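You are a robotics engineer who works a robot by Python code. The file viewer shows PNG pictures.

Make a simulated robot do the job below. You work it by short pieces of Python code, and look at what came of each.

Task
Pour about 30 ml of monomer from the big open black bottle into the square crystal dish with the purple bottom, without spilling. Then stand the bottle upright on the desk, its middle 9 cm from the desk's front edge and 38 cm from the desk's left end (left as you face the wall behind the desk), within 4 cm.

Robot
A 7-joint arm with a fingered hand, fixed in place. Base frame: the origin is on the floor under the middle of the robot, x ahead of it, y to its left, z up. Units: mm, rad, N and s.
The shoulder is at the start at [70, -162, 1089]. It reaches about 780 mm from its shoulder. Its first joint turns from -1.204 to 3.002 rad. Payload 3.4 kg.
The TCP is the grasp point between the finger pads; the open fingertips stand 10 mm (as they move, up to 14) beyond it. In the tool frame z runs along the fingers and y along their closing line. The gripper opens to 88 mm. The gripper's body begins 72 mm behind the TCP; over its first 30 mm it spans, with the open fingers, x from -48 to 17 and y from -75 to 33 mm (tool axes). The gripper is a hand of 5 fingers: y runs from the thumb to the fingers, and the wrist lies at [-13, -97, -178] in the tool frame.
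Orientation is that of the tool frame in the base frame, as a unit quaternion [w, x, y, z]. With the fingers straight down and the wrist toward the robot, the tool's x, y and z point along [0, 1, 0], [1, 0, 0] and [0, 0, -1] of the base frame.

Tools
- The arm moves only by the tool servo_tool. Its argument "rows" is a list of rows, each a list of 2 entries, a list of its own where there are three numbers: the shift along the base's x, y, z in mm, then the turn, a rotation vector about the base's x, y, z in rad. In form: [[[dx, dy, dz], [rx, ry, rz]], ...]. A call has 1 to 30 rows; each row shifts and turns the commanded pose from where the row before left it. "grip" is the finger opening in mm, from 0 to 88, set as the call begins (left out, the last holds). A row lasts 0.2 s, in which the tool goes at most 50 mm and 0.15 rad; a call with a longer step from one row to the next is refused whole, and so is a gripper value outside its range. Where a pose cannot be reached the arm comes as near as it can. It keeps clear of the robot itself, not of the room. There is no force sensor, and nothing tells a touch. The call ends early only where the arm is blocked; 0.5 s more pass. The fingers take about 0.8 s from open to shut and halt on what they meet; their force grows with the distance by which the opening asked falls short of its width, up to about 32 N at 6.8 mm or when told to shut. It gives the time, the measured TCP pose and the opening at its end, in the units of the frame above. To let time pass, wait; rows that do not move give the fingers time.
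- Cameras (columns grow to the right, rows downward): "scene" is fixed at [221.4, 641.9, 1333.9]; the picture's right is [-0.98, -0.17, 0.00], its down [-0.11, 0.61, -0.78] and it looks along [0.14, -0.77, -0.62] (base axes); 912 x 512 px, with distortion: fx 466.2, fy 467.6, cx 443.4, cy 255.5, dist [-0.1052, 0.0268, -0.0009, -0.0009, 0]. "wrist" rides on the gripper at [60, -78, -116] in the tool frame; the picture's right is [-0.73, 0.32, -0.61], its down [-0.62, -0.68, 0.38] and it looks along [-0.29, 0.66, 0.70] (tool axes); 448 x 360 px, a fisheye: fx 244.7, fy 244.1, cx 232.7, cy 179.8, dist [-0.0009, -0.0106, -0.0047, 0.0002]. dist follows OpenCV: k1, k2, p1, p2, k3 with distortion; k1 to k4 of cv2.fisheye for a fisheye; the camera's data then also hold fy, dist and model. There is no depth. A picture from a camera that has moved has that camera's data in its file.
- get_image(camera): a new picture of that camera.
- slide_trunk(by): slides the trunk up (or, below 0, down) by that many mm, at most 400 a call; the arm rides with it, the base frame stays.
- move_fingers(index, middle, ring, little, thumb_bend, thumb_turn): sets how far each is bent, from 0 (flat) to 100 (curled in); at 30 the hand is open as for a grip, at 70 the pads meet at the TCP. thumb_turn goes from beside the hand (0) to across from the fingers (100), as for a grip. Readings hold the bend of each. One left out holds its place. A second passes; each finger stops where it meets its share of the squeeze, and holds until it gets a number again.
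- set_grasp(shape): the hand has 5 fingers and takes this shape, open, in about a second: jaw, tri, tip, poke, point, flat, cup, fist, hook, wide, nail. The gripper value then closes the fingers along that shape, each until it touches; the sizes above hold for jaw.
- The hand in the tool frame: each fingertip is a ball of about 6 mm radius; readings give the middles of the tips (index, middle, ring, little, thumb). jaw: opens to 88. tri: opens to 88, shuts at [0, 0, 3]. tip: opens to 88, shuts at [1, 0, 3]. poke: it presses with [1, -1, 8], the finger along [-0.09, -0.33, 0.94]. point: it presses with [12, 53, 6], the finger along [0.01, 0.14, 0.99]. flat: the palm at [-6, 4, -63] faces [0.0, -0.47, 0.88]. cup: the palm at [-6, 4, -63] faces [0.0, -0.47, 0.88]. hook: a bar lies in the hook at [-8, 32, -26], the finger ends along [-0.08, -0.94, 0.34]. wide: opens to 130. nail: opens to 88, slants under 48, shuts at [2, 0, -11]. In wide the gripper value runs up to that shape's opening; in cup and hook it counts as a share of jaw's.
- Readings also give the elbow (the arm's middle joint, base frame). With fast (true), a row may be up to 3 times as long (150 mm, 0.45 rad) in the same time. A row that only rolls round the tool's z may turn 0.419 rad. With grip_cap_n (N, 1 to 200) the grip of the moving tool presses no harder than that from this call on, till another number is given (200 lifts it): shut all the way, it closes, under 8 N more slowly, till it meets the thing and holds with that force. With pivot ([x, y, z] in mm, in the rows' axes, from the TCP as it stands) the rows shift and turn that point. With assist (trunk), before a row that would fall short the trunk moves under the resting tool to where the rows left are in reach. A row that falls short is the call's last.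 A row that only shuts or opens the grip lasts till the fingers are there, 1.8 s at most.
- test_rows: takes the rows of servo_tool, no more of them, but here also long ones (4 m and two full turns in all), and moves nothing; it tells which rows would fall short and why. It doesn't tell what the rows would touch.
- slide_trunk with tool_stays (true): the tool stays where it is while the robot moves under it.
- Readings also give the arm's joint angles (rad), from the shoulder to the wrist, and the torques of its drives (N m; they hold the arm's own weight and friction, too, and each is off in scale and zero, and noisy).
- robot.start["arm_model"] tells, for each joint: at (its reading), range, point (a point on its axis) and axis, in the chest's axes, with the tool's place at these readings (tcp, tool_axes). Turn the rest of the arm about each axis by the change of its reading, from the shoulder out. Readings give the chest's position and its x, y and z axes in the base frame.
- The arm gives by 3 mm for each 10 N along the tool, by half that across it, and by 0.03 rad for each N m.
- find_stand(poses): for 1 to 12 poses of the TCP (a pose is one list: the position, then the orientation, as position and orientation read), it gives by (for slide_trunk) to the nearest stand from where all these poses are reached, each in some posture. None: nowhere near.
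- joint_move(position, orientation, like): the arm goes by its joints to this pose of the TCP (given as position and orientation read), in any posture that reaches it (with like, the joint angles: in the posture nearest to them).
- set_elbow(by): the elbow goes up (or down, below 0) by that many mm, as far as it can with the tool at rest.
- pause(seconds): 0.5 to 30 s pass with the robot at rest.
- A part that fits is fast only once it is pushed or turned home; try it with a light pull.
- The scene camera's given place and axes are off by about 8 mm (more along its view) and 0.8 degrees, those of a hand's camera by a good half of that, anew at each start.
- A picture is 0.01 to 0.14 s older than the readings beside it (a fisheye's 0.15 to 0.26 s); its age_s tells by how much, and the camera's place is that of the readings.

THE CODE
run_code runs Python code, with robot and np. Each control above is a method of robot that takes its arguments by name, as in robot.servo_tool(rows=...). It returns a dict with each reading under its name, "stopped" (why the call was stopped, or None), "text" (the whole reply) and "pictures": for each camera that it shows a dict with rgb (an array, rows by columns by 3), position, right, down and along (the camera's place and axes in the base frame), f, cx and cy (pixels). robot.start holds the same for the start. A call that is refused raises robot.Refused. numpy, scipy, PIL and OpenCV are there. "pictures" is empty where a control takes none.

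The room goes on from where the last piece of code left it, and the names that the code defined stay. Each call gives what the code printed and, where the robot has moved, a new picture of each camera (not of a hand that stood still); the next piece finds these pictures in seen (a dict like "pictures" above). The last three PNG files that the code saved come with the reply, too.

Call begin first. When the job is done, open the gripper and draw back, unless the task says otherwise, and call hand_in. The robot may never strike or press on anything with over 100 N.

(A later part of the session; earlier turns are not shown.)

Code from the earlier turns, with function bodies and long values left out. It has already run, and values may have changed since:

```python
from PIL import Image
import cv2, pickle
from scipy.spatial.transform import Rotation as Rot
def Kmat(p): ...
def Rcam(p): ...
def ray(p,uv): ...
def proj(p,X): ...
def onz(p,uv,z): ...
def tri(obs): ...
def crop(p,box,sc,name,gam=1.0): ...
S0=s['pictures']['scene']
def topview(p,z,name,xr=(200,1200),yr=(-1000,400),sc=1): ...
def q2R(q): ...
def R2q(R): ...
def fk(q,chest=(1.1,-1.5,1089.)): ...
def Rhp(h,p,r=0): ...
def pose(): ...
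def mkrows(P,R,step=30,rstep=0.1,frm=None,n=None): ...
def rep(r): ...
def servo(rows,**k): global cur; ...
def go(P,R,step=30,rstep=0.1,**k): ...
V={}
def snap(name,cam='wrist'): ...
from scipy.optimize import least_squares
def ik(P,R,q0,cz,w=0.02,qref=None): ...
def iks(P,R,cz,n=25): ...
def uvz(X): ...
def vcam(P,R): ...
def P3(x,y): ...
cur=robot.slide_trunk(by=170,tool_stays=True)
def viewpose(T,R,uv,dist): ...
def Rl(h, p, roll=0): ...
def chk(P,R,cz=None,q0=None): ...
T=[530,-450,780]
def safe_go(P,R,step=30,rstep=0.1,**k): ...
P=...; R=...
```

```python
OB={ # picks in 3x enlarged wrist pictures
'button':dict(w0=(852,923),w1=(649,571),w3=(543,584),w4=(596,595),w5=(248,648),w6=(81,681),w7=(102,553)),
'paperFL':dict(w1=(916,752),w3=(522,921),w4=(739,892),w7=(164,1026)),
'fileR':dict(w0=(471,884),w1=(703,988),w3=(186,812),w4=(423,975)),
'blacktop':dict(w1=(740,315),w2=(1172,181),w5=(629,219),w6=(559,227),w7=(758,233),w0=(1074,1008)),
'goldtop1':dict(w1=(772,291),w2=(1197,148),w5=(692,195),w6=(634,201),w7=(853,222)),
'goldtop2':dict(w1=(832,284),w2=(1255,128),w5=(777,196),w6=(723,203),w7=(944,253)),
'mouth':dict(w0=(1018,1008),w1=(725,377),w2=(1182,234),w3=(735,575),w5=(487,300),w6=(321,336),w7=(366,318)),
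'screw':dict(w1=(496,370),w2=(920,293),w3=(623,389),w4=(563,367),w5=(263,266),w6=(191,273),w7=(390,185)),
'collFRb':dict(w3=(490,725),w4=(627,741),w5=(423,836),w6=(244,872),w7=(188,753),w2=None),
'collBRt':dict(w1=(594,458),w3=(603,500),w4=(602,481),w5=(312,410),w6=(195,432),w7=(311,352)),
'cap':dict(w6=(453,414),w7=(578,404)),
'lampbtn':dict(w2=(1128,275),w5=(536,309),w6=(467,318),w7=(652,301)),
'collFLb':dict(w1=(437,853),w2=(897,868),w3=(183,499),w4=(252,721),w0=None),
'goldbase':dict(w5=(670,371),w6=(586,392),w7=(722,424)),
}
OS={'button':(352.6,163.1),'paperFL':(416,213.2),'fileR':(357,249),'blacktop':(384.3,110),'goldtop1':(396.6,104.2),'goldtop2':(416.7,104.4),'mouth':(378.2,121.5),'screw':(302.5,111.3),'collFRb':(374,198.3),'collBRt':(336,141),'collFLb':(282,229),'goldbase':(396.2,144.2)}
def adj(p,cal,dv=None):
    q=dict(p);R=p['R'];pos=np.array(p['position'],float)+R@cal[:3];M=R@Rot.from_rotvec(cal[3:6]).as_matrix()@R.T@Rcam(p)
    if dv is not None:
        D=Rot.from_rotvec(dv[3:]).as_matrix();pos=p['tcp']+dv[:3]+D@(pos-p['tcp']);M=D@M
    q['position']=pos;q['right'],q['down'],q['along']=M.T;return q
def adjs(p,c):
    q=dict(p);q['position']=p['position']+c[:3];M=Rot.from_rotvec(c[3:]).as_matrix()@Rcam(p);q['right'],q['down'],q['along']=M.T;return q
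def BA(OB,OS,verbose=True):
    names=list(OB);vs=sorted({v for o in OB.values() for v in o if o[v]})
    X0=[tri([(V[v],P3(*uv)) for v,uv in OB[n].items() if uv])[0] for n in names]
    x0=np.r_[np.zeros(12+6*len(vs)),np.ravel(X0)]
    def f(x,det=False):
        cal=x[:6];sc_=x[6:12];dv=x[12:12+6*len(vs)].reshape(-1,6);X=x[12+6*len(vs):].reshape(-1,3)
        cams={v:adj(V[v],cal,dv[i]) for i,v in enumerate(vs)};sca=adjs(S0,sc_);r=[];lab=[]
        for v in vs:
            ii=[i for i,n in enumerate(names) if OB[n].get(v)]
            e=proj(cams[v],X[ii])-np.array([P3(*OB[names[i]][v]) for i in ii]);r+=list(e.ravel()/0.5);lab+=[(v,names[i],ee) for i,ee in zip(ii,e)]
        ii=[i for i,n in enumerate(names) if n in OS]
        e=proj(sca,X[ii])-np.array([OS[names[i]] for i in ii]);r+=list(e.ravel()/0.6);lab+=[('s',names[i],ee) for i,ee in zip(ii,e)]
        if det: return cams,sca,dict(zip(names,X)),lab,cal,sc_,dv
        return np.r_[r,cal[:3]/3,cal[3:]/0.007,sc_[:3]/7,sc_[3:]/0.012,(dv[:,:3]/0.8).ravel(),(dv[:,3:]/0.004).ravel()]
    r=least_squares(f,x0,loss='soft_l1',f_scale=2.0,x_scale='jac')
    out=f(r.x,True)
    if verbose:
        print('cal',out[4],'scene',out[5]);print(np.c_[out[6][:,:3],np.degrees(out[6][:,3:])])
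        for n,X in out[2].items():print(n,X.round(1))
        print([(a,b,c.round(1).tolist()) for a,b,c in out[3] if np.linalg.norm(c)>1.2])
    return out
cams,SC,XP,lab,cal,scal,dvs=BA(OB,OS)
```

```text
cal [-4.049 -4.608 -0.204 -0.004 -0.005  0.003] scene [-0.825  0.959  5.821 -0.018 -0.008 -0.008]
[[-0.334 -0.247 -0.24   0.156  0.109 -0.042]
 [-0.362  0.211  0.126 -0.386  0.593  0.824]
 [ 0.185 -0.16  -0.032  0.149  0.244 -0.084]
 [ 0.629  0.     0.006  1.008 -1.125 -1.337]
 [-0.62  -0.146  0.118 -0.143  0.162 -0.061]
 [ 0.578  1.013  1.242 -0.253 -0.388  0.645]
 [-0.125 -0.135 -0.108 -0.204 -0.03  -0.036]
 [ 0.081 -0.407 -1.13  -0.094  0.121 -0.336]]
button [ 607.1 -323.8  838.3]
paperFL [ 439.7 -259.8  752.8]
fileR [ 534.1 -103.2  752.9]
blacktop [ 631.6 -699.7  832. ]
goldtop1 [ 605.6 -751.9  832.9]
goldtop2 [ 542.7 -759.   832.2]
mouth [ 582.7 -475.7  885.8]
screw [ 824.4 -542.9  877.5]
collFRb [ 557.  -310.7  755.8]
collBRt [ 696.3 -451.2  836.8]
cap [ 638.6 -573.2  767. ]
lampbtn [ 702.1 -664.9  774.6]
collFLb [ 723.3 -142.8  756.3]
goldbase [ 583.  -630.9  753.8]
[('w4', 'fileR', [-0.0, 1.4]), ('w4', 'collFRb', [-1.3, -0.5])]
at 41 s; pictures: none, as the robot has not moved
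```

```python
def snap(name,cam='wrist',wait=True,n=1):
    global cur
    if wait: cur=robot.pause(seconds=0.6)
    ims=[]
    for i in range(n):
        r=robot.get_image(camera=cam);p=r['pictures'][cam];ims.append(p['rgb'].astype(np.float32))
    p=dict(p);p['rgb']=np.clip(np.mean(ims,0)+.5,0,255).astype(np.uint8);p['tcp']=np.array(cur['position']);p['R']=q2R(cur['orientation']);p['q']=np.array(cur['joint angles']);p['cz']=cur['chest position'][2];V[name]=p;return p
p=snap('w7b',n=3);print(p['tcp'],V['w7']['tcp'],np.abs(p['rgb'].astype(int)-V['w7']['rgb']).mean())
g=lambda a:cv2.cvtColor(a,cv2.COLOR_RGB2GRAY).astype(np.float32)
print(cv2.phaseCorrelate(g(p['rgb'])[40:200,20:220],g(V['w7']['rgb'])[40:200,20:220]))
for nm,uv in (('w6',P3(530,747)),('w7',P3(418,783))): print(onz(cams[nm],uv,765))
print(tri([(cams['w6'],P3(492,607)),(cams['w7'],P3(432,637)),(cams['w5'],P3(659,548))]))
print(tri([(cams['w6'],P3(380,750)),(cams['w7'],P3(280,728)),(cams['w5'],P3(591,680))]))
print(tri([(cams['w6'],P3(648,660)),(cams['w7'],P3(505,752))]))
```

```text
[ 396.7 -491.7  867.8] [ 398.5 -489.8  869.2] 5.117363177910053
((-0.4504029662628284, 0.1668709197544871), 1.0004248359203338)
[ 474.298 -413.442  765.   ]
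[ 473.82  -412.665  765.   ]
(array([ 506.277, -445.92 ,  794.096]), array([2.064, 0.888, 1.312]))
(array([ 504.577, -377.586,  795.593]), array([0.498, 0.984, 0.562]))
(array([ 439.225, -446.893,  800.23 ]), array([3.068, 3.068]))
at 42 s; pictures: scene, wrist
```

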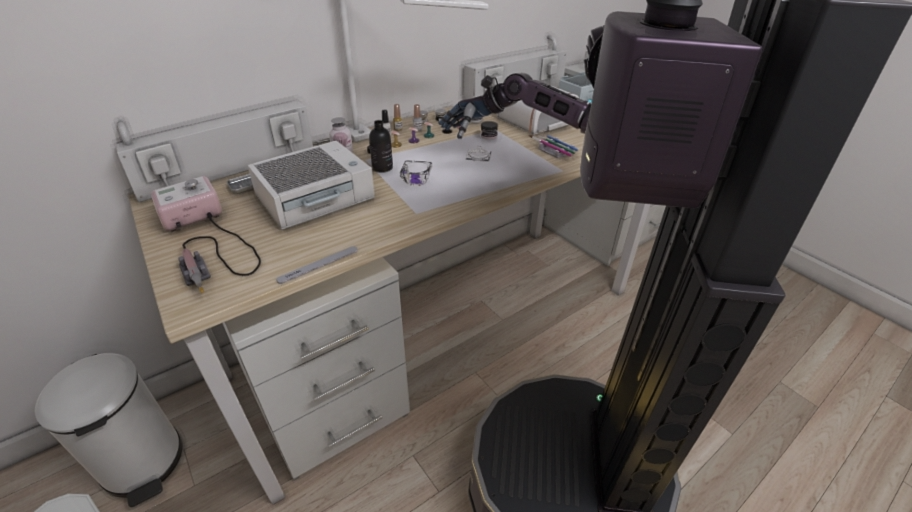

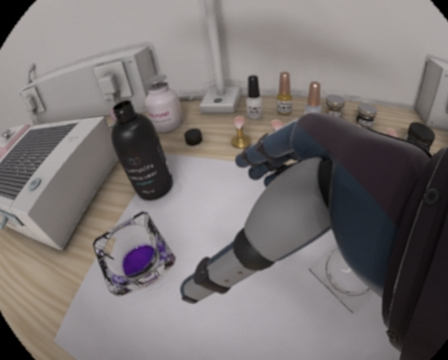

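```python
ZD=753.
def seg(a,b,r,n=6): return [(np.array(a,float)+(np.array(b,float)-a)*t,r) for t in np.linspace(0,1,n)]
HS=[]
for x,zt in ((5,2),(-9,3),(-23,0),(-36,-16)):
    HS+=seg([x,50,zt],[x,54,-25],8,4)+seg([x,54,-25],[x,38,-60],10,4)+seg([x,38,-60],[x*.8-2,-20,-100],14,5)
HS+=seg([0,-50,1],[0,-48,-40],9,5)+seg([0,-48,-40],[0,-30,-85],17,5)+seg([-13,-38,-105],[-13,-97,-178],42,5)+[(np.array([60,-78,-116.]),25),(np.array([-13,-97,-178.]),58)]
HP=np.array([h[0] for h in HS]);HR=np.array([h[1] for h in HS])
def dcyl(X,c,r,z1):
    a=np.hypot(X[:,0]-c[0],X[:,1]-c[1])-r;b=X[:,2]-z1
    return np.where((a>0)&(b>0),np.hypot(a,b),np.maximum(a,b))
def dbox(X,c,ang,hx,hy,z1):
    ca,sa=np.cos(ang),np.sin(ang);d=X[:,:2]-np.array(c[:2]);a=np.c_[abs(d@[ca,sa])-hx,abs(d@[-sa,ca])-hy,X[:,2]-z1]
    return np.linalg.norm(np.maximum(a,0),axis=1)+np.minimum(a.max(1),0)
BOT=np.array([583,-476.]);DISH=np.array([472,-412.])
collC=(np.array([723.3,-142.8])+np.array([696.3,-451.2]))/2
def clear(P,R,bottle=True,extra=None):
    X=np.array(P)+HP@R.T;r=HR
    if extra is not None: X=np.r_[X,np.array(P)+extra[0]@R.T];r=np.r_[r,extra[1]]
    o=dict(desk=X[:,2]-ZD,dish=dbox(X,DISH,0,37,37,798),coll=dbox(X,collC,np.radians(45),120,102,839),cap=dcyl(X,[639,-573],14,768),stand=dcyl(X,[583,-631],16,800),stand2=dcyl(X,[540,-665],16,800),lid=dbox(X,[328,-570],0,37,37,782),brush=dcyl(X,[690,-500],22,860))
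    if bottle:o['bottle']=dcyl(X,BOT,28,887)
    return {k:int(round((v-r).min())) for k,v in o.items()}
D0=np.array([472,-412,785.])
for h,p_,r,uv,dist in ((-40,35,-30,(125,265),165),(-40,45,-50,(110,230),170),(-30,45,-50,(100,260),170),(-40,10,-30,(150,200),130),(0,10,-30,(150,200),130),(-40,25,-30,(150,220),140)):
    R=Rl(h,p_,r);P=viewpose(D0,R,uv,dist);chk(P,R);print('    ',clear(P,R))
```

```text
P [ 422. -464.  789.] q [-0.07  0.16  0.68  1.83  0.11 -0.92  1.13] e 0.0 elbow [  72. -229.  856.] wrist [ 277. -385.  907.] cam [ 373. -393.  916.]
     {'desk': 11, 'dish': 9, 'coll': 162, 'cap': 194, 'stand': 167, 'stand2': 162, 'lid': 10, 'brush': 228, 'bottle': 119}
P [ 415. -465.  801.] q [-0.16  0.5   0.47  1.86  0.22 -1.18  1.15] e 0.0 elbow [  54. -322.  894.] wrist [ 296. -403.  953.] cam [ 390. -390.  932.]
     {'desk': 30, 'dish': 27, 'coll': 179, 'cap': 193, 'stand': 165, 'stand2': 162, 'lid': 27, 'brush': 224, 'bottle': 114}
P [ 438. -490.  808.] q [-0.13  0.67  0.43  1.68  0.48 -1.04  0.99] e 0.0 elbow [  65. -364.  923.] wrist [ 310. -450.  960.] cam [ 400. -421.  939.]
     {'desk': 36, 'dish': 14, 'coll': 186, 'cap': 160, 'stand': 129, 'stand2': 127, 'lid': 59, 'brush': 195, 'bottle': 93}
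P [ 453. -445.  748.] q [-0.   -0.02  0.73  1.45  0.62 -0.05  0.4 ] e 0.0 elbow [  91. -174.  849.] wrist [ 282. -343.  786.] cam [ 370. -344.  827.]
     {'desk': -29, 'dish': -25, 'coll': 125, 'cap': 174, 'stand': 162, 'stand2': 166, 'lid': 37, 'brush': 200, 'bottle': 88}
P [ 479. -449.  748.] q [ 0.19  0.32  0.9   0.94  1.59 -0.93 -0.72] e 0.0 elbow [ 141. -281.  881.] wrist [ 282. -481.  786.] cam [ 350. -426.  827.]
     {'desk': -29, 'dish': -20, 'coll': 140, 'cap': 130, 'stand': 120, 'stand2': 130, 'lid': -6, 'brush': 147, 'bottle': 33}
P [ 441. -441.  761.] q [ 0.04 -0.08  0.82  1.7   0.14 -0.56  0.8 ] e 0.0 elbow [ 103. -159.  850.] wrist [ 283. -350.  849.] cam [ 377. -357.  871.]
     {'desk': -13, 'dish': -11, 'coll': 133, 'cap': 184, 'stand': 169, 'stand2': 172, 'lid': 35, 'brush': 209, 'bottle': 97}
at 42 s; pictures: none, as the robot has not moved
```

```python
def pathclear(P,R,**k):
    p0,R0=pose();rv=Rot.from_matrix(R@R0.T).as_rotvec();m={}
    for t in np.linspace(0,1,15):
        c=clear(p0+(np.array(P)-p0)*t,Rot.from_rotvec(rv*t).as_matrix()@R0,**k)
        for a,b in c.items(): m[a]=min(m.get(a,999),b)
    return m
for nm,(h,p_,r,uv,dist) in dict(w8=(-30,45,-50,(100,260),180),w9=(-45,42,-50,(130,200),185),w10=(-40,32,-30,(110,270),178)).items():
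    R=Rl(h,p_,r);P=viewpose(D0,R,uv,dist);c=pathclear(P,R);print(nm,c)
    if min(c.values())>=15 and safe_go(P,R,step=20):
        p=snap(nm,n=4);u=proj(adj(p,cal),D0)[0].astype(int);crop(p,(u[0]-80,u[1]-75,u[0]+80,u[1]+75),6,nm+'.png');print(u)
```

```text
w8 {'desk': 45, 'dish': 22, 'coll': 189, 'cap': 166, 'stand': 133, 'stand2': 131, 'lid': 58, 'brush': 200, 'bottle': 97}
t 43.4 stop None pos [435.3, -491.4, 818.3] gap 87.9 q [-0.175, 0.735, 0.412, 1.721, 0.497, -1.044, 1.065] elbow [56.1, -375.8, 936.2] chest 1158.4
  err [-1.64   0.428 -1.683] [ 0.046 -0.102 -0.078]
[ 99 253]
w9 {'desk': 34, 'dish': 22, 'coll': 171, 'cap': 165, 'stand': 132, 'stand2': 130, 'lid': 34, 'brush': 198, 'bottle': 95}
t 45.2 stop None pos [400.7, -430.8, 802.4] gap 87.9 q [-0.244, 0.449, 0.386, 2.025, 0.024, -1.223, 1.365] elbow [26.0, -308.2, 882.4] chest 1158.4
  err [-0.654 -0.703  0.85 ] [0.068 0.155 0.029]
[127 190]
w10 {'desk': 19, 'dish': 23, 'coll': 171, 'cap': 207, 'stand': 174, 'stand2': 165, 'lid': -1, 'brush': 242, 'bottle': 129}
at 46 s; pictures: scene, wrist, w8.png, w9.png
```

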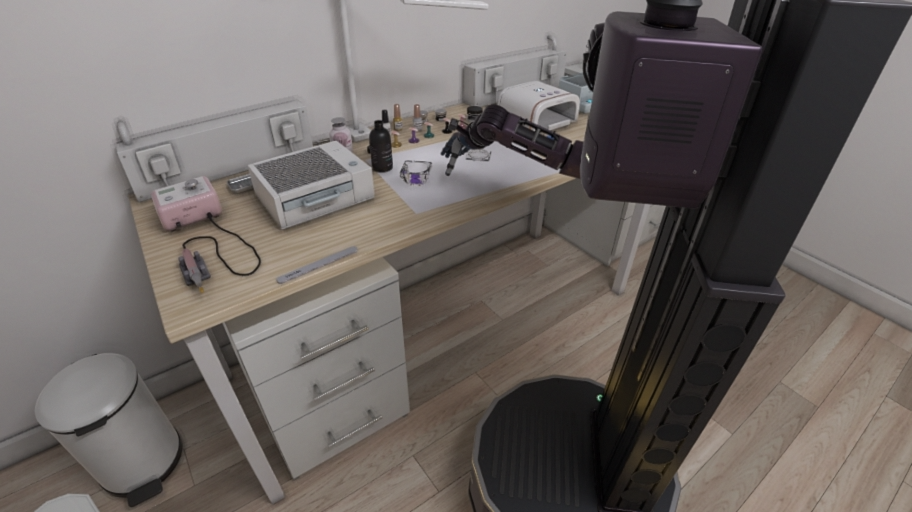

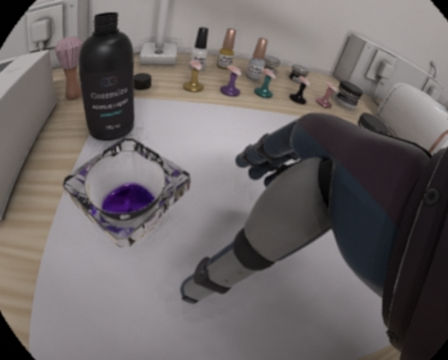

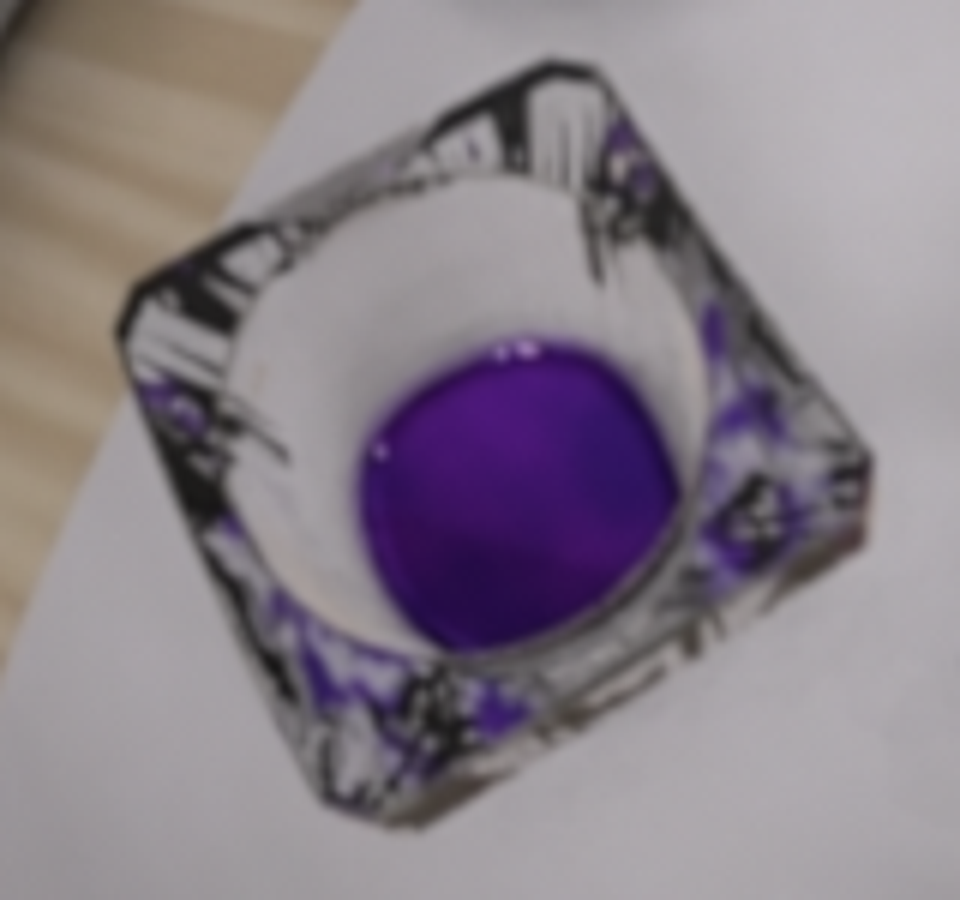

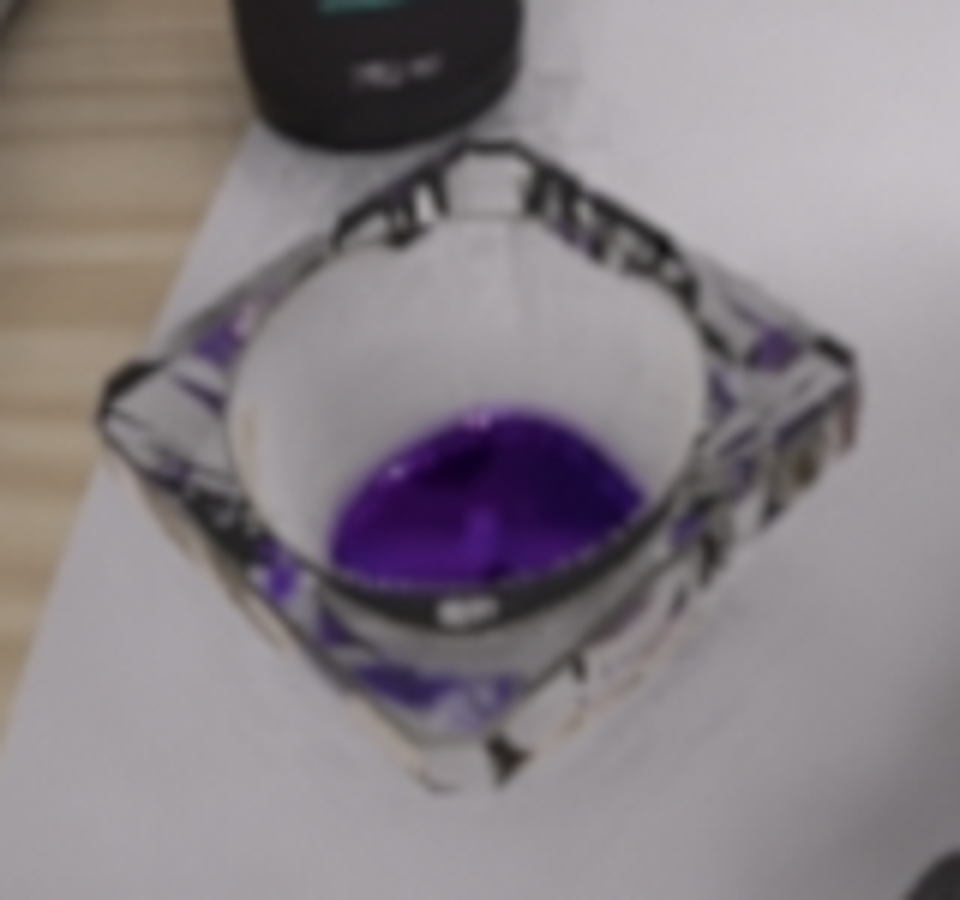

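```python
crop(V['w8'],(0,0,448,360),3,'a.png');crop(V['w9'],(0,0,448,360),3,'b.png');crop(V['w9'],(60,0,160,150),7,'c.png',gam=0.6)
```

```text
at 46 s; pictures: a.png, b.png, c.png
```

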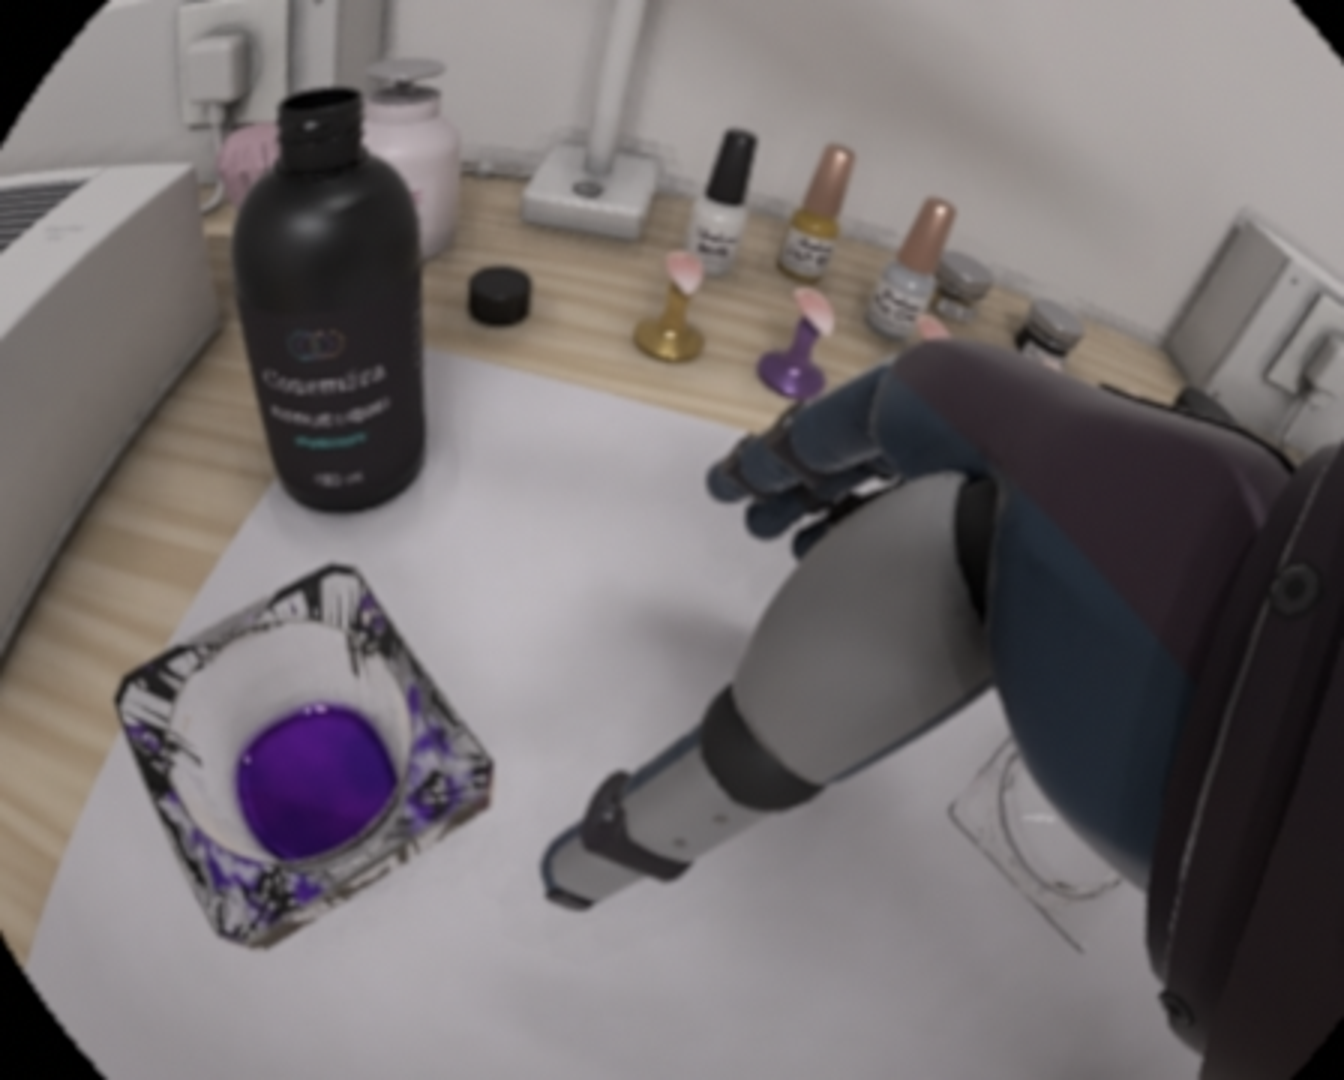

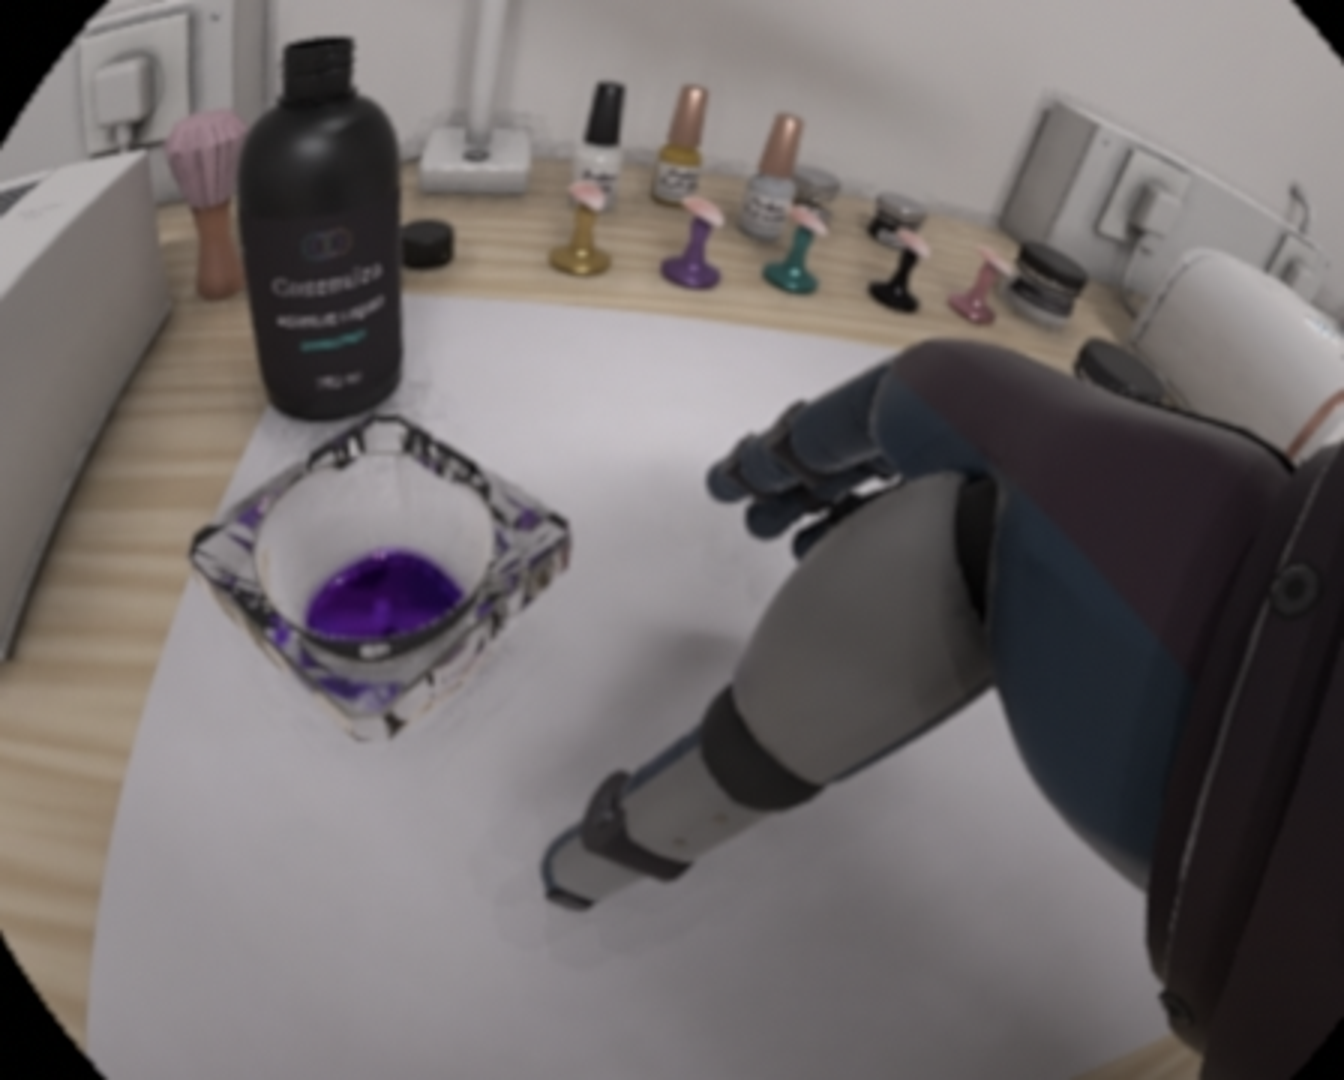

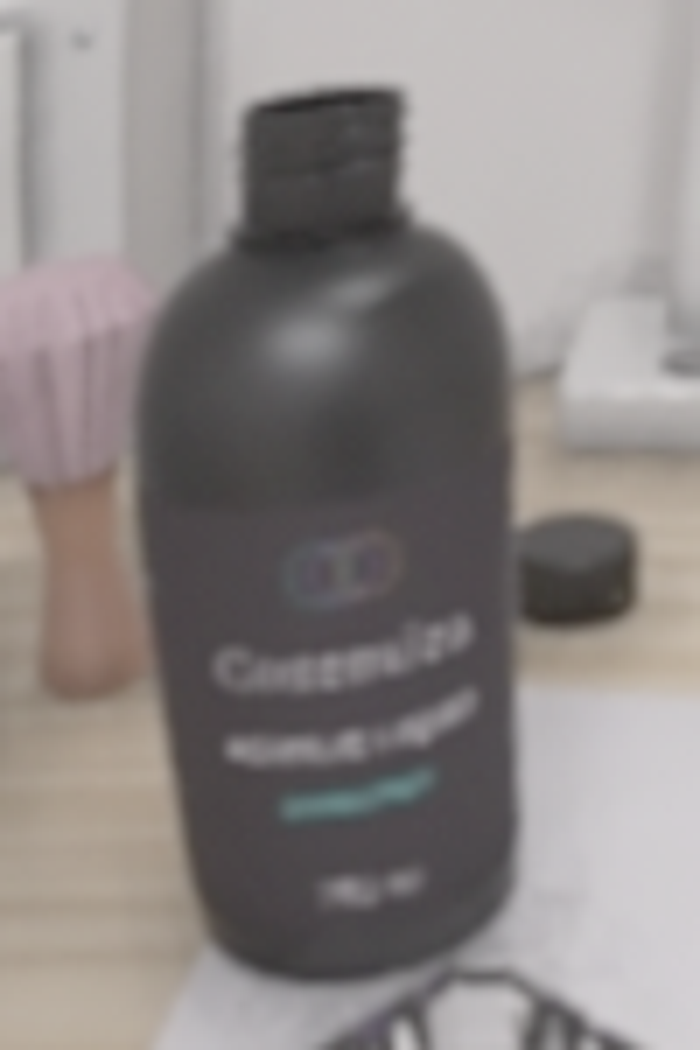

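```python
add={'blacktop':dict(w8=(740,136),w9=(611,86)),'goldtop1':dict(w8=(839,151),w9=(694,90)),'goldtop2':dict(w8=(939,205),w9=(789,118)),
'mouth':dict(w8=(320,102),w9=(319,44)),'screw':dict(w9=(215,17)),'collBRt':dict(w8=(191,165),w9=(145,151)),'cap':dict(w8=(499,282),w9=(426,232)),
'lampbtn':dict(w8=(588,188),w9=(477,155)),'goldbase':dict(w8=(669,340),w9=(580,260)),'collFRb':dict(w9=(5,658))}
for n,o in add.items(): OB[n].update(o)
OB['dishA']=dict(w8=(342,565),w9=(384,415),w6=(492,607),w7=(432,637),w5=(659,548))
OB['dishB']=dict(w8=(118,690),w9=(193,545),w6=(381,750),w7=(281,728),w5=(591,680))
OB['logo']=dict(w8=(315,343),w9=(327,242),w6=(389,490),w7=(403,486),w5=(555,445))
OB['lidc']=dict(w8=(948,813),w7=(927,806))
OB['lidc2']=dict(w8=(1084,953),w7=(1061,939))
OB['screw2']=dict(w8=(1295,281),w9=(1106,143),w6=(1015,101),w5=(1014,98),w7=(1337,227))
OB['purpbase']=dict(w8=(791,375),w9=(691,272),w6=(683,373),w5=(757,349))
def BA(OB,OS,verbose=True):
    names=list(OB);vs=sorted({v for o in OB.values() for v in o if o[v]})
    X0=[tri([(V[v],P3(*uv)) for v,uv in OB[n].items() if uv])[0] for n in names]
    x0=np.r_[np.zeros(12+6*len(vs)),np.ravel(X0)]
    sr=np.array([0.02 if v in('w1','w3','w4','w2','w5') else 0.004 for v in vs])[:,None]
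    st=np.array([2 if v in('w1','w3','w4','w2','w5') else 1. for v in vs])[:,None]
    def f(x,det=False):
        cal=x[:6];sc_=x[6:12];dv=x[12:12+6*len(vs)].reshape(-1,6);X=x[12+6*len(vs):].reshape(-1,3)
        cams={v:adj(V[v],cal,dv[i]) for i,v in enumerate(vs)};sca=adjs(S0,sc_);r=[];lab=[]
        for v in vs:
            ii=[i for i,n in enumerate(names) if OB[n].get(v)]
            e=proj(cams[v],X[ii])-np.array([P3(*OB[names[i]][v]) for i in ii]);r+=list(e.ravel()/0.4);lab+=[(v,names[i],ee) for i,ee in zip(ii,e)]
        ii=[i for i,n in enumerate(names) if n in OS]
        e=proj(sca,X[ii])-np.array([OS[names[i]] for i in ii]);r+=list(e.ravel()/0.6);lab+=[('s',names[i],ee) for i,ee in zip(ii,e)]
        if det: return cams,sca,dict(zip(names,X)),lab,cal,sc_,dict(zip(vs,dv))
        return np.r_[r,cal[:3]/3,cal[3:]/0.006,sc_[:3]/7,sc_[3:]/0.012,(dv[:,:3]/st).ravel(),(dv[:,3:]/sr).ravel()]
    r=least_squares(f,x0,loss='soft_l1',f_scale=2.0,x_scale='jac')
    out=f(r.x,True)
    if verbose:
        print('cal',out[4],'+-',np.sqrt(np.diag(np.linalg.inv(r.jac.T@r.jac)))[:6],'scene',out[5])
        for v,d in out[6].items():print(v,d[:3].round(1),np.degrees(d[3:]).round(2))
        for n,X in out[2].items():print(n,X.round(1))
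        print([(a,b,c.round(1).tolist()) for a,b,c in out[3] if np.linalg.norm(c)>1.0])
    return out
cams,SC,XP,lab,cal,scal,dvs=BA(OB,OS)
```

```text
cal [-5.987 -4.124  3.278 -0.005 -0.003  0.002] +- [1.433 1.611 1.716 0.004 0.003 0.003] scene [-1.662 -1.657  4.043 -0.017 -0.009 -0.005]
w0 [-0.4 -0.2 -0.2] [0.09 0.06 0.05]
w1 [-0.2  0.9  1.1] [-0.32  0.86  1.01]
w2 [ 0.8 -1.   0.3] [ 0.32  0.8  -0.01]
w3 [ 0.3 -0.1  0.4] [ 1.47 -1.5  -1.24]
w4 [-0.9  0.5  0.6] [-0.03  0.09  0.09]
w5 [0.3 1.7 2.4] [-0.09 -0.46  0.84]
w6 [0.7 0.1 0. ] [-0.16 -0.13  0.12]
w7 [ 1.4 -0.8 -1.1] [-0.1   0.03 -0.25]
w8 [-0.7 -0.1  0.7] [-0.02  0.06 -0.09]
w9 [-0.8  0.5 -0.7] [-0.03  0.08 -0.01]
button [ 608.9 -323.4  835.9]
paperFL [ 441.8 -260.5  750. ]
fileR [ 535.3 -103.5  751.5]
blacktop [ 634.4 -698.7  829.9]
goldtop1 [ 609.1 -750.8  830.5]
goldtop2 [ 545.8 -757.2  830.4]
mouth [ 585.  -475.4  883.3]
screw [ 826.8 -541.9  875.3]
collFRb [ 559.3 -310.8  753.1]
collBRt [ 698.6 -450.4  834.8]
cap [ 641.9 -572.5  765.4]
lampbtn [ 704.9 -664.2  772.4]
collFLb [ 724.2 -142.3  755.2]
goldbase [ 585.7 -630.5  751.3]
dishA [ 509.6 -445.6  791.1]
dishB [ 506.8 -377.9  791.9]
logo [ 559.7 -462.1  823.1]
lidc [ 363.  -552.8  756.1]
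lidc2 [ 296.6 -551.9  756.4]
screw2 [ 376.7 -987.4  877. ]
purpbase [ 537.3 -664.7  753.3]
[('w0', 'mouth', [-1.0, -0.0]), ('w4', 'fileR', [-0.1, 1.2]), ('w4', 'collFRb', [-1.5, -0.5]), ('w6', 'dishA', [-2.4, 0.5])]
at 46 s; pictures: none, as the robot has not moved
```

```python
def toolcam(cal):
    p=vcam([0,0,0],np.eye(3));p['R']=np.eye(3);p['tcp']=np.zeros(3);return adj(p,cal)
camP=np.mean([V[v]['R'].T@(V[v]['position']-V[v]['tcp']) for v in V if v[0]=='w'],0);print(camP,[ (V[v]['R'].T@(V[v]['position']-V[v]['tcp'])).round(1) for v in ('w0','w5','w6','w8','w9')])
for c in (np.zeros(6),cal): print((proj(toolcam(c),cur['fingertips'])+.5)*3)
def draw(p,cam,curves,box,sc,name,gam=1.0,col=(0,255,0)):
    a=p['rgb']
    if gam!=1: a=(255*(a/255.)**gam).astype(np.uint8)
    im=np.array(Image.fromarray(a).crop(box).resize((int((box[2]-box[0])*sc),int((box[3]-box[1])*sc)),Image.BICUBIC))
    for i,c in enumerate(curves):
        u=(proj(cam,c)+.5-np.array(box[:2]))*sc
        for x,y in u: cv2.circle(im,(int(x),int(y)),1,col,-1)
    if name: Image.fromarray(im).save(name)
    return im
def circ(c,r,n=60,ax=None):
    t=np.linspace(0,2*np.pi,n,endpoint=False);M=np.eye(3) if ax is None else ax
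    return np.array(c)+np.c_[r*np.cos(t),r*np.sin(t),0*t]@M.T
def sph(c,r,cam):
    d=np.array(c)-cam['position'];d/=np.linalg.norm(d);a=np.cross(d,[.3,.5,.8]);a/=np.linalg.norm(a);return circ(c,r,30,np.array([a,np.cross(d,a),d]).T)
tc=toolcam(cal);tc0=toolcam(np.zeros(6))
im=draw(V['w9'],tc,[sph(f,6,tc) for f in cur['fingertips']],(160,130,300,320),5,None,0.7)
im0=draw(V['w9'],tc0,[sph(f,6,tc0) for f in cur['fingertips']],(160,130,300,320),5,None,0.7,(255,0,0))
Image.fromarray(np.hstack([im,im0])).save('a.png')
prof=[(0,25),(4,27),(30,27),(60,27),(88,27),(100,24),(108,18),(113,11),(133,10.5)]
cs=[circ([585,-475.4,750+z],r) for z,r in prof]
Image.fromarray(np.hstack([draw(V['w8'],cams['w8'],cs,(60,15,160,180),6,None,0.6),draw(V['w9'],cams['w9'],cs,(60,0,160,165),6,None,0.6)])).save('b.png')
```

```text
[  60.056  -78.797 -116.682] [array([  61.1,  -78.9, -116.3]), array([  59.6,  -78.7, -115.4]), array([  58.2,  -79.3, -117.5]), array([  60. ,  -78.9, -114.4]), array([  59.7,  -79. , -117.9])]
[[736.227 511.564]
 [773.612 545.923]
 [816.167 579.698]
 [896.529 590.927]
 [589.307 897.905]]
[[728.194 481.039]
 [766.028 516.595]
 [809.09  550.894]
 [890.201 561.402]
 [576.672 863.424]]
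at 46 s; pictures: a.png, b.png
```

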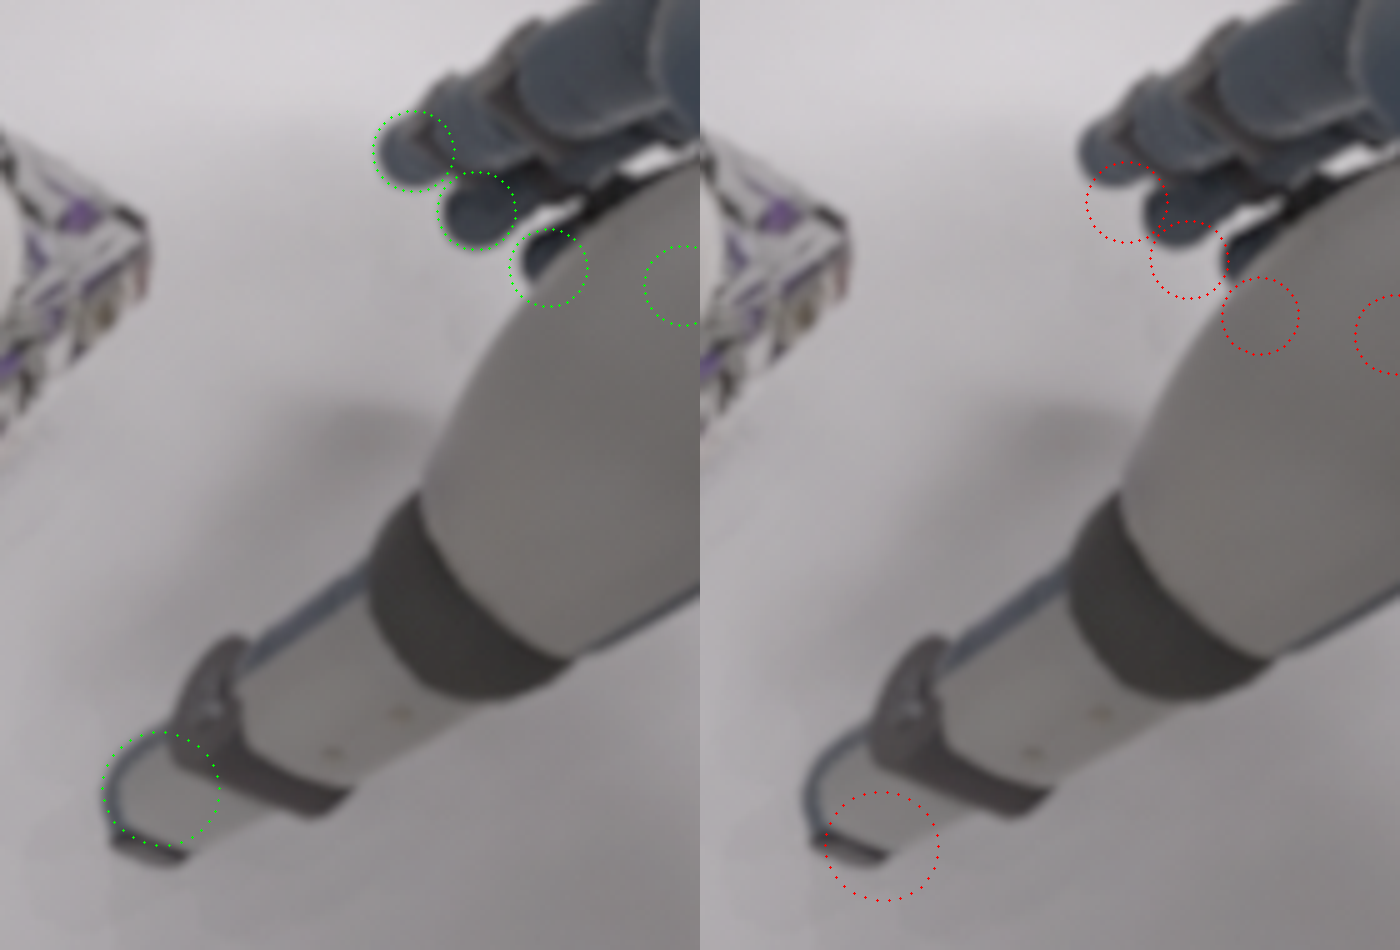

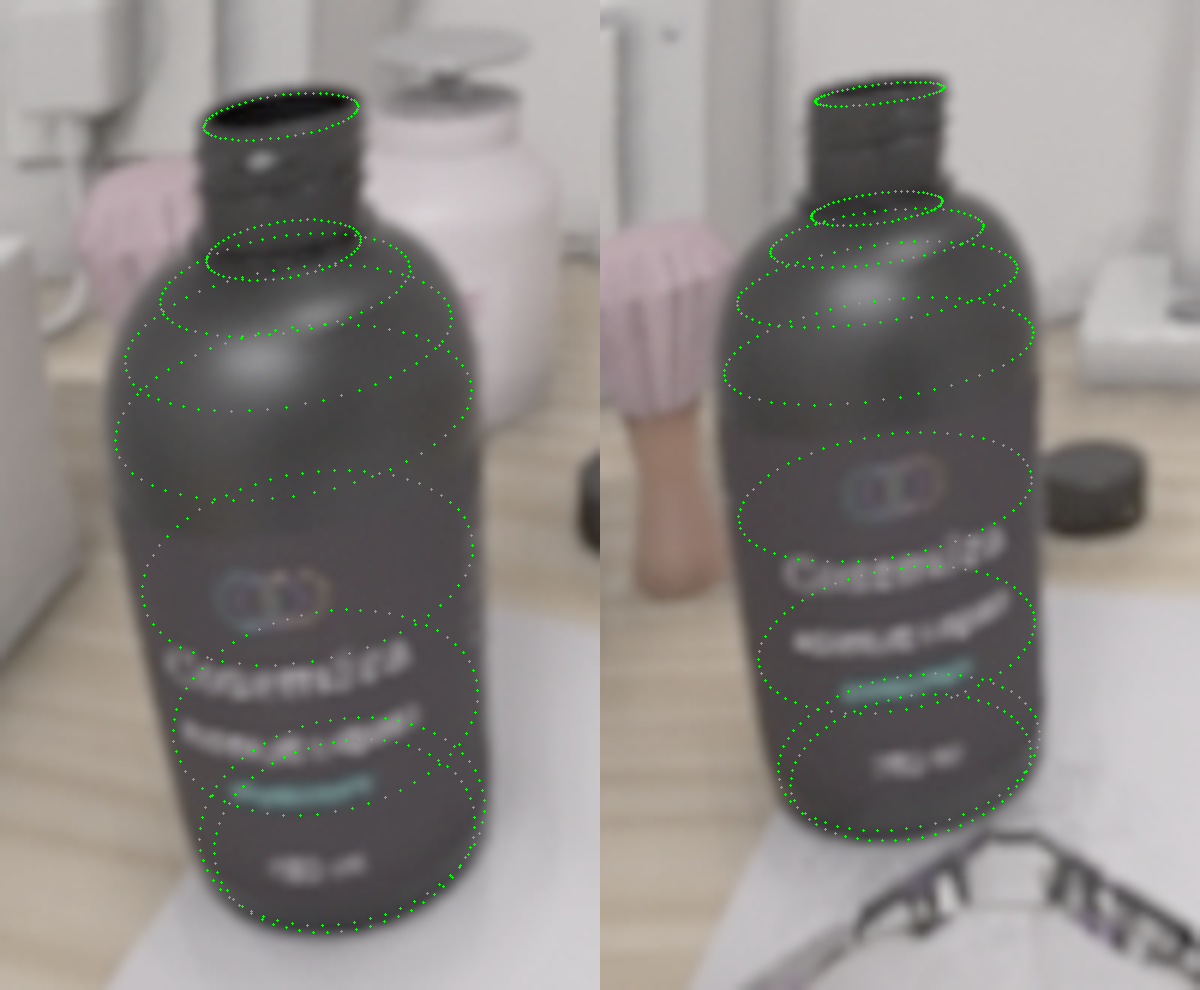

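```python
def rect(p,cam,z,c,half=48,sc=4,gam=1.0):
    xs=c[0]+half-(np.arange(int(2*half*sc))+.5)/sc;ys=c[1]+half-(np.arange(int(2*half*sc))+.5)/sc
    X,Y=np.meshgrid(xs,ys,indexing='ij')
    uv=proj(cam,np.c_[X.ravel(),Y.ravel(),np.full(X.size,z)]).astype(np.float32)
    im=cv2.remap(p['rgb'],uv[:,0].reshape(X.shape),uv[:,1].reshape(X.shape),cv2.INTER_CUBIC)
    if gam!=1: im=(255*(im/255.)**gam).astype(np.uint8)
    return np.ascontiguousarray(im)
def rings(im,rs,half=48,sc=4,col=(0,255,0)):
    for r in rs:
        for t in np.linspace(0,2*np.pi,48,endpoint=False): cv2.circle(im,(int(round((half+r*np.cos(t))*sc)),int(round((half+r*np.sin(t))*sc))),1,col,-1)
    return im
c=(474.5,-412.5)
Image.fromarray(np.vstack([np.hstack([rings(rect(V[v],cams[v],z,c),[r]) for v in ('w8','w9','w6','w7')]) for z,r in ((792,29),(762,24),(756,24))])).save('a.png')
```

```text
at 46 s; pictures: a.png
```

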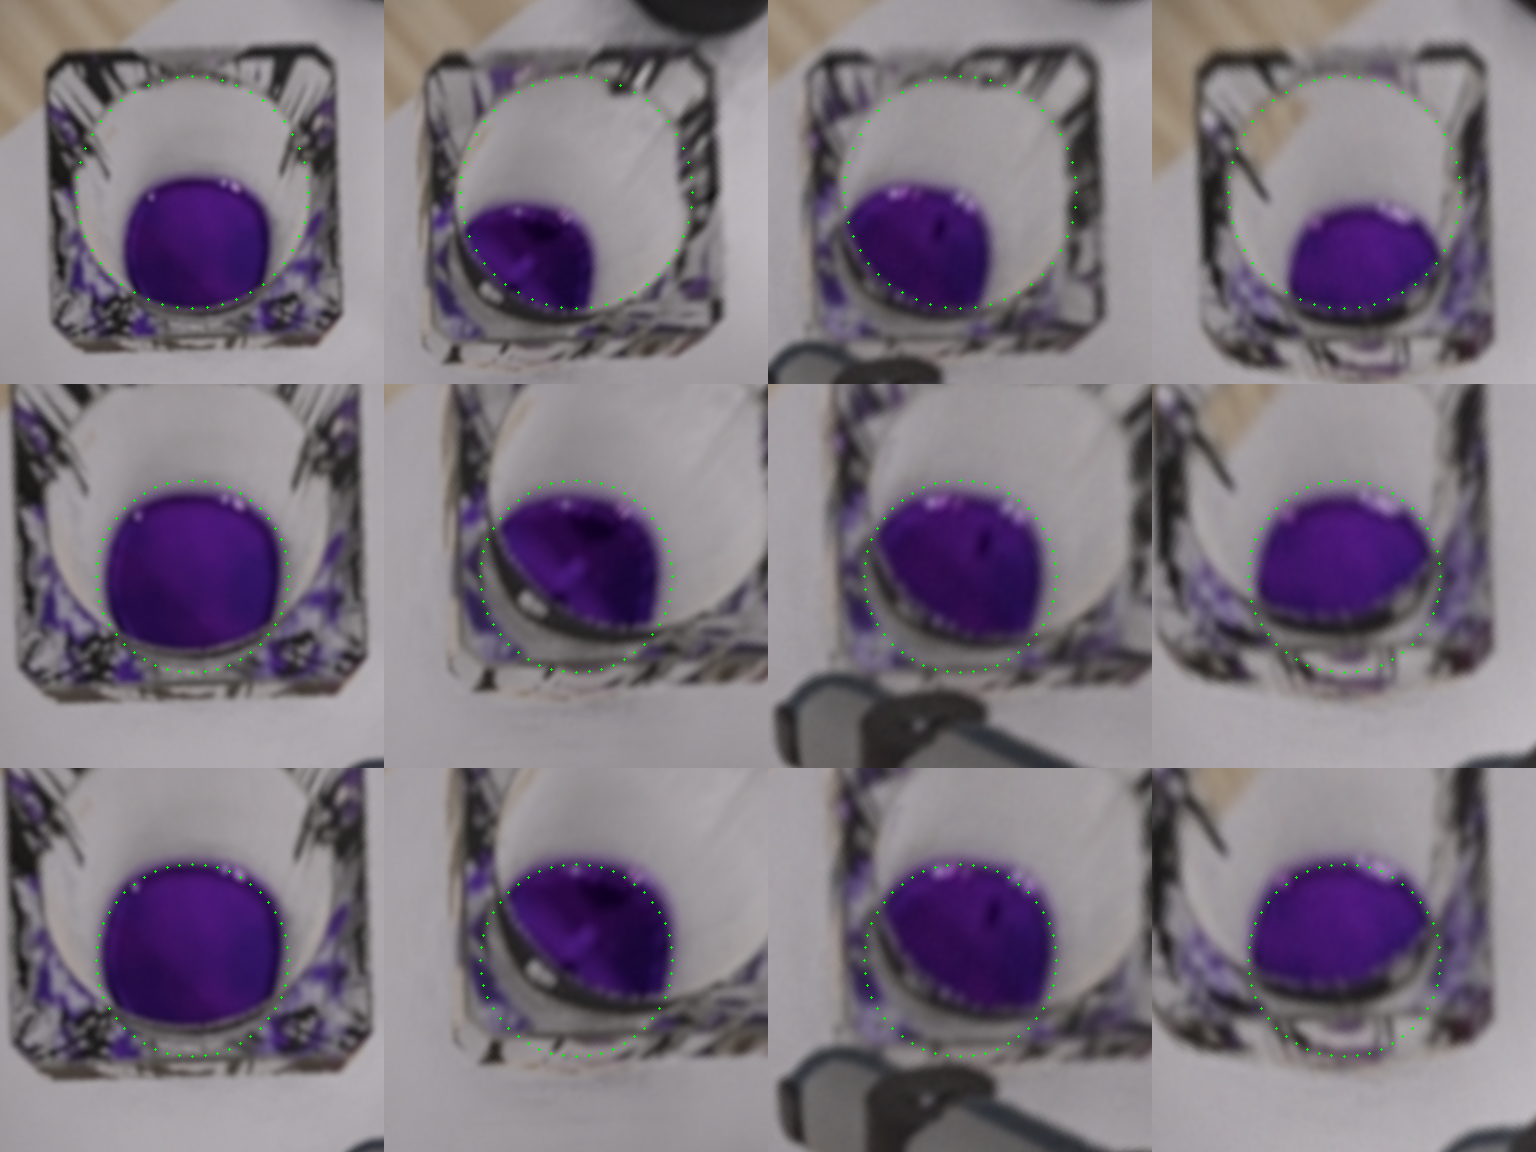

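```python
import time
ZD=750.;BOT=np.array([585,-475.4]);DISH=np.array([474,-412.5])
# desk frame from corrected cameras
print(onz(SC,(168,336),750),onz(cams['w0'],P3(335,318),750))
for v,pts in (('w0',[(335,318),(345,500),(385,690),(435,900),(495,1070),(500,330),(700,362)]),('w4',[(30,955),(200,1003),(500,1018),(800,985),(1000,930),(1130,890)])):
    print(v,[onz(cams[v],P3(*u),750)[:2].round().tolist() for u in pts])
for hz in (15,25,35,45):
  for p_ in (10,16):
    R=Rhp(hz,p_);P=np.r_[BOT,820]+R[:,2]*5
    print(hz,p_,clear(P,R));chk(P,R,1120,np.array([.3,.4,.3,1.3,.2,-.6,1.6]))
```

```text
[788.513 192.968 750.   ] [796.885 189.806 750.   ]
w0 [[797.0, 190.0], [690.0, 89.0], [607.0, -2.0], [516.0, -89.0], [437.0, -168.0], [898.0, 95.0], [1048.0, -61.0]]
w4 [[671.0, 63.0], [596.0, -8.0], [496.0, -114.0], [386.0, -225.0], [284.0, -332.0], [183.0, -427.0]]
15 10 {'desk': 28, 'dish': -12, 'coll': 55, 'cap': 49, 'stand': 71, 'stand2': 107, 'lid': 65, 'brush': 57, 'bottle': 13}
P [ 590. -474.  819.] q [ 0.22  0.52  0.23  1.19  0.28 -0.13  1.62] e 0.0 elbow [ 155. -321.  867.] wrist [ 393. -426.  838.] cam [ 468. -425.  899.]
15 16 {'desk': 30, 'dish': -2, 'coll': 55, 'cap': 50, 'stand': 71, 'stand2': 107, 'lid': 76, 'brush': 57, 'bottle': 13}
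P [ 590. -474.  819.] q [ 0.22  0.52  0.24  1.25  0.28 -0.27  1.57] e 0.0 elbow [ 155. -323.  869.] wrist [ 396. -426.  856.] cam [ 477. -423.  909.]
25 10 {'desk': 28, 'dish': -2, 'coll': 63, 'cap': 46, 'stand': 70, 'stand2': 100, 'lid': 36, 'brush': 49, 'bottle': 13}
P [ 589. -473.  819.] q [ 0.37  0.35  0.65  1.07  1.32 -0.53  0.15] e 0.0 elbow [ 194. -286.  864.] wrist [ 388. -460.  838.] cam [ 461. -446.  899.]
25 16 {'desk': 30, 'dish': 8, 'coll': 63, 'cap': 48, 'stand': 68, 'stand2': 99, 'lid': 49, 'brush': 48, 'bottle': 13}
P [ 589. -473.  819.] q [ 0.23  0.82 -0.16  1.14  0.48 -0.05  1.78] e 0.0 elbow [ 146. -386.  919.] wrist [ 390. -459.  856.] cam [ 469. -442.  909.]
35 10 {'desk': 28, 'dish': 17, 'coll': 71, 'cap': 39, 'stand': 63, 'stand2': 95, 'lid': 13, 'brush': 41, 'bottle': 13}
P [ 589. -473.  819.] q [ 0.5   0.39  0.84  0.88  1.31 -0.84 -0.09] e 0.0 elbow [ 221. -298.  886.] wrist [ 388. -495.  838.] cam [ 458. -468.  899.]
35 16 {'desk': 30, 'dish': 20, 'coll': 71, 'cap': 41, 'stand': 63, 'stand2': 93, 'lid': 29, 'brush': 41, 'bottle': 13}
P [ 589. -473.  819.] q [ 0.44  0.43  0.69  0.97  1.26 -0.77  0.07] e 0.0 elbow [ 207. -307.  883.] wrist [ 390. -493.  856.] cam [ 465. -463.  909.]
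45 10 {'desk': 28, 'dish': 19, 'coll': 79, 'cap': 34, 'stand': 57, 'stand2': 93, 'lid': 5, 'brush': 34, 'bottle': 13}
P [ 588. -472.  819.] q [ 0.67  0.52  0.96  0.52  1.25 -1.06 -0.32] e 0.0 elbow [ 243. -335.  930.] wrist [ 395. -529.  838.] cam [ 459. -490.  899.]
45 16 {'desk': 30, 'dish': 22, 'coll': 78, 'cap': 35, 'stand': 56, 'stand2': 91, 'lid': 22, 'brush': 34, 'bottle': 13}
P [ 588. -472.  819.] q [ 0.61  0.5   0.83  0.68  1.23 -1.01 -0.19] e 0.0 elbow [ 236. -329.  918.] wrist [ 397. -527.  856.] cam [ 465. -484.  909.]
at 46 s; pictures: none, as the robot has not moved
```

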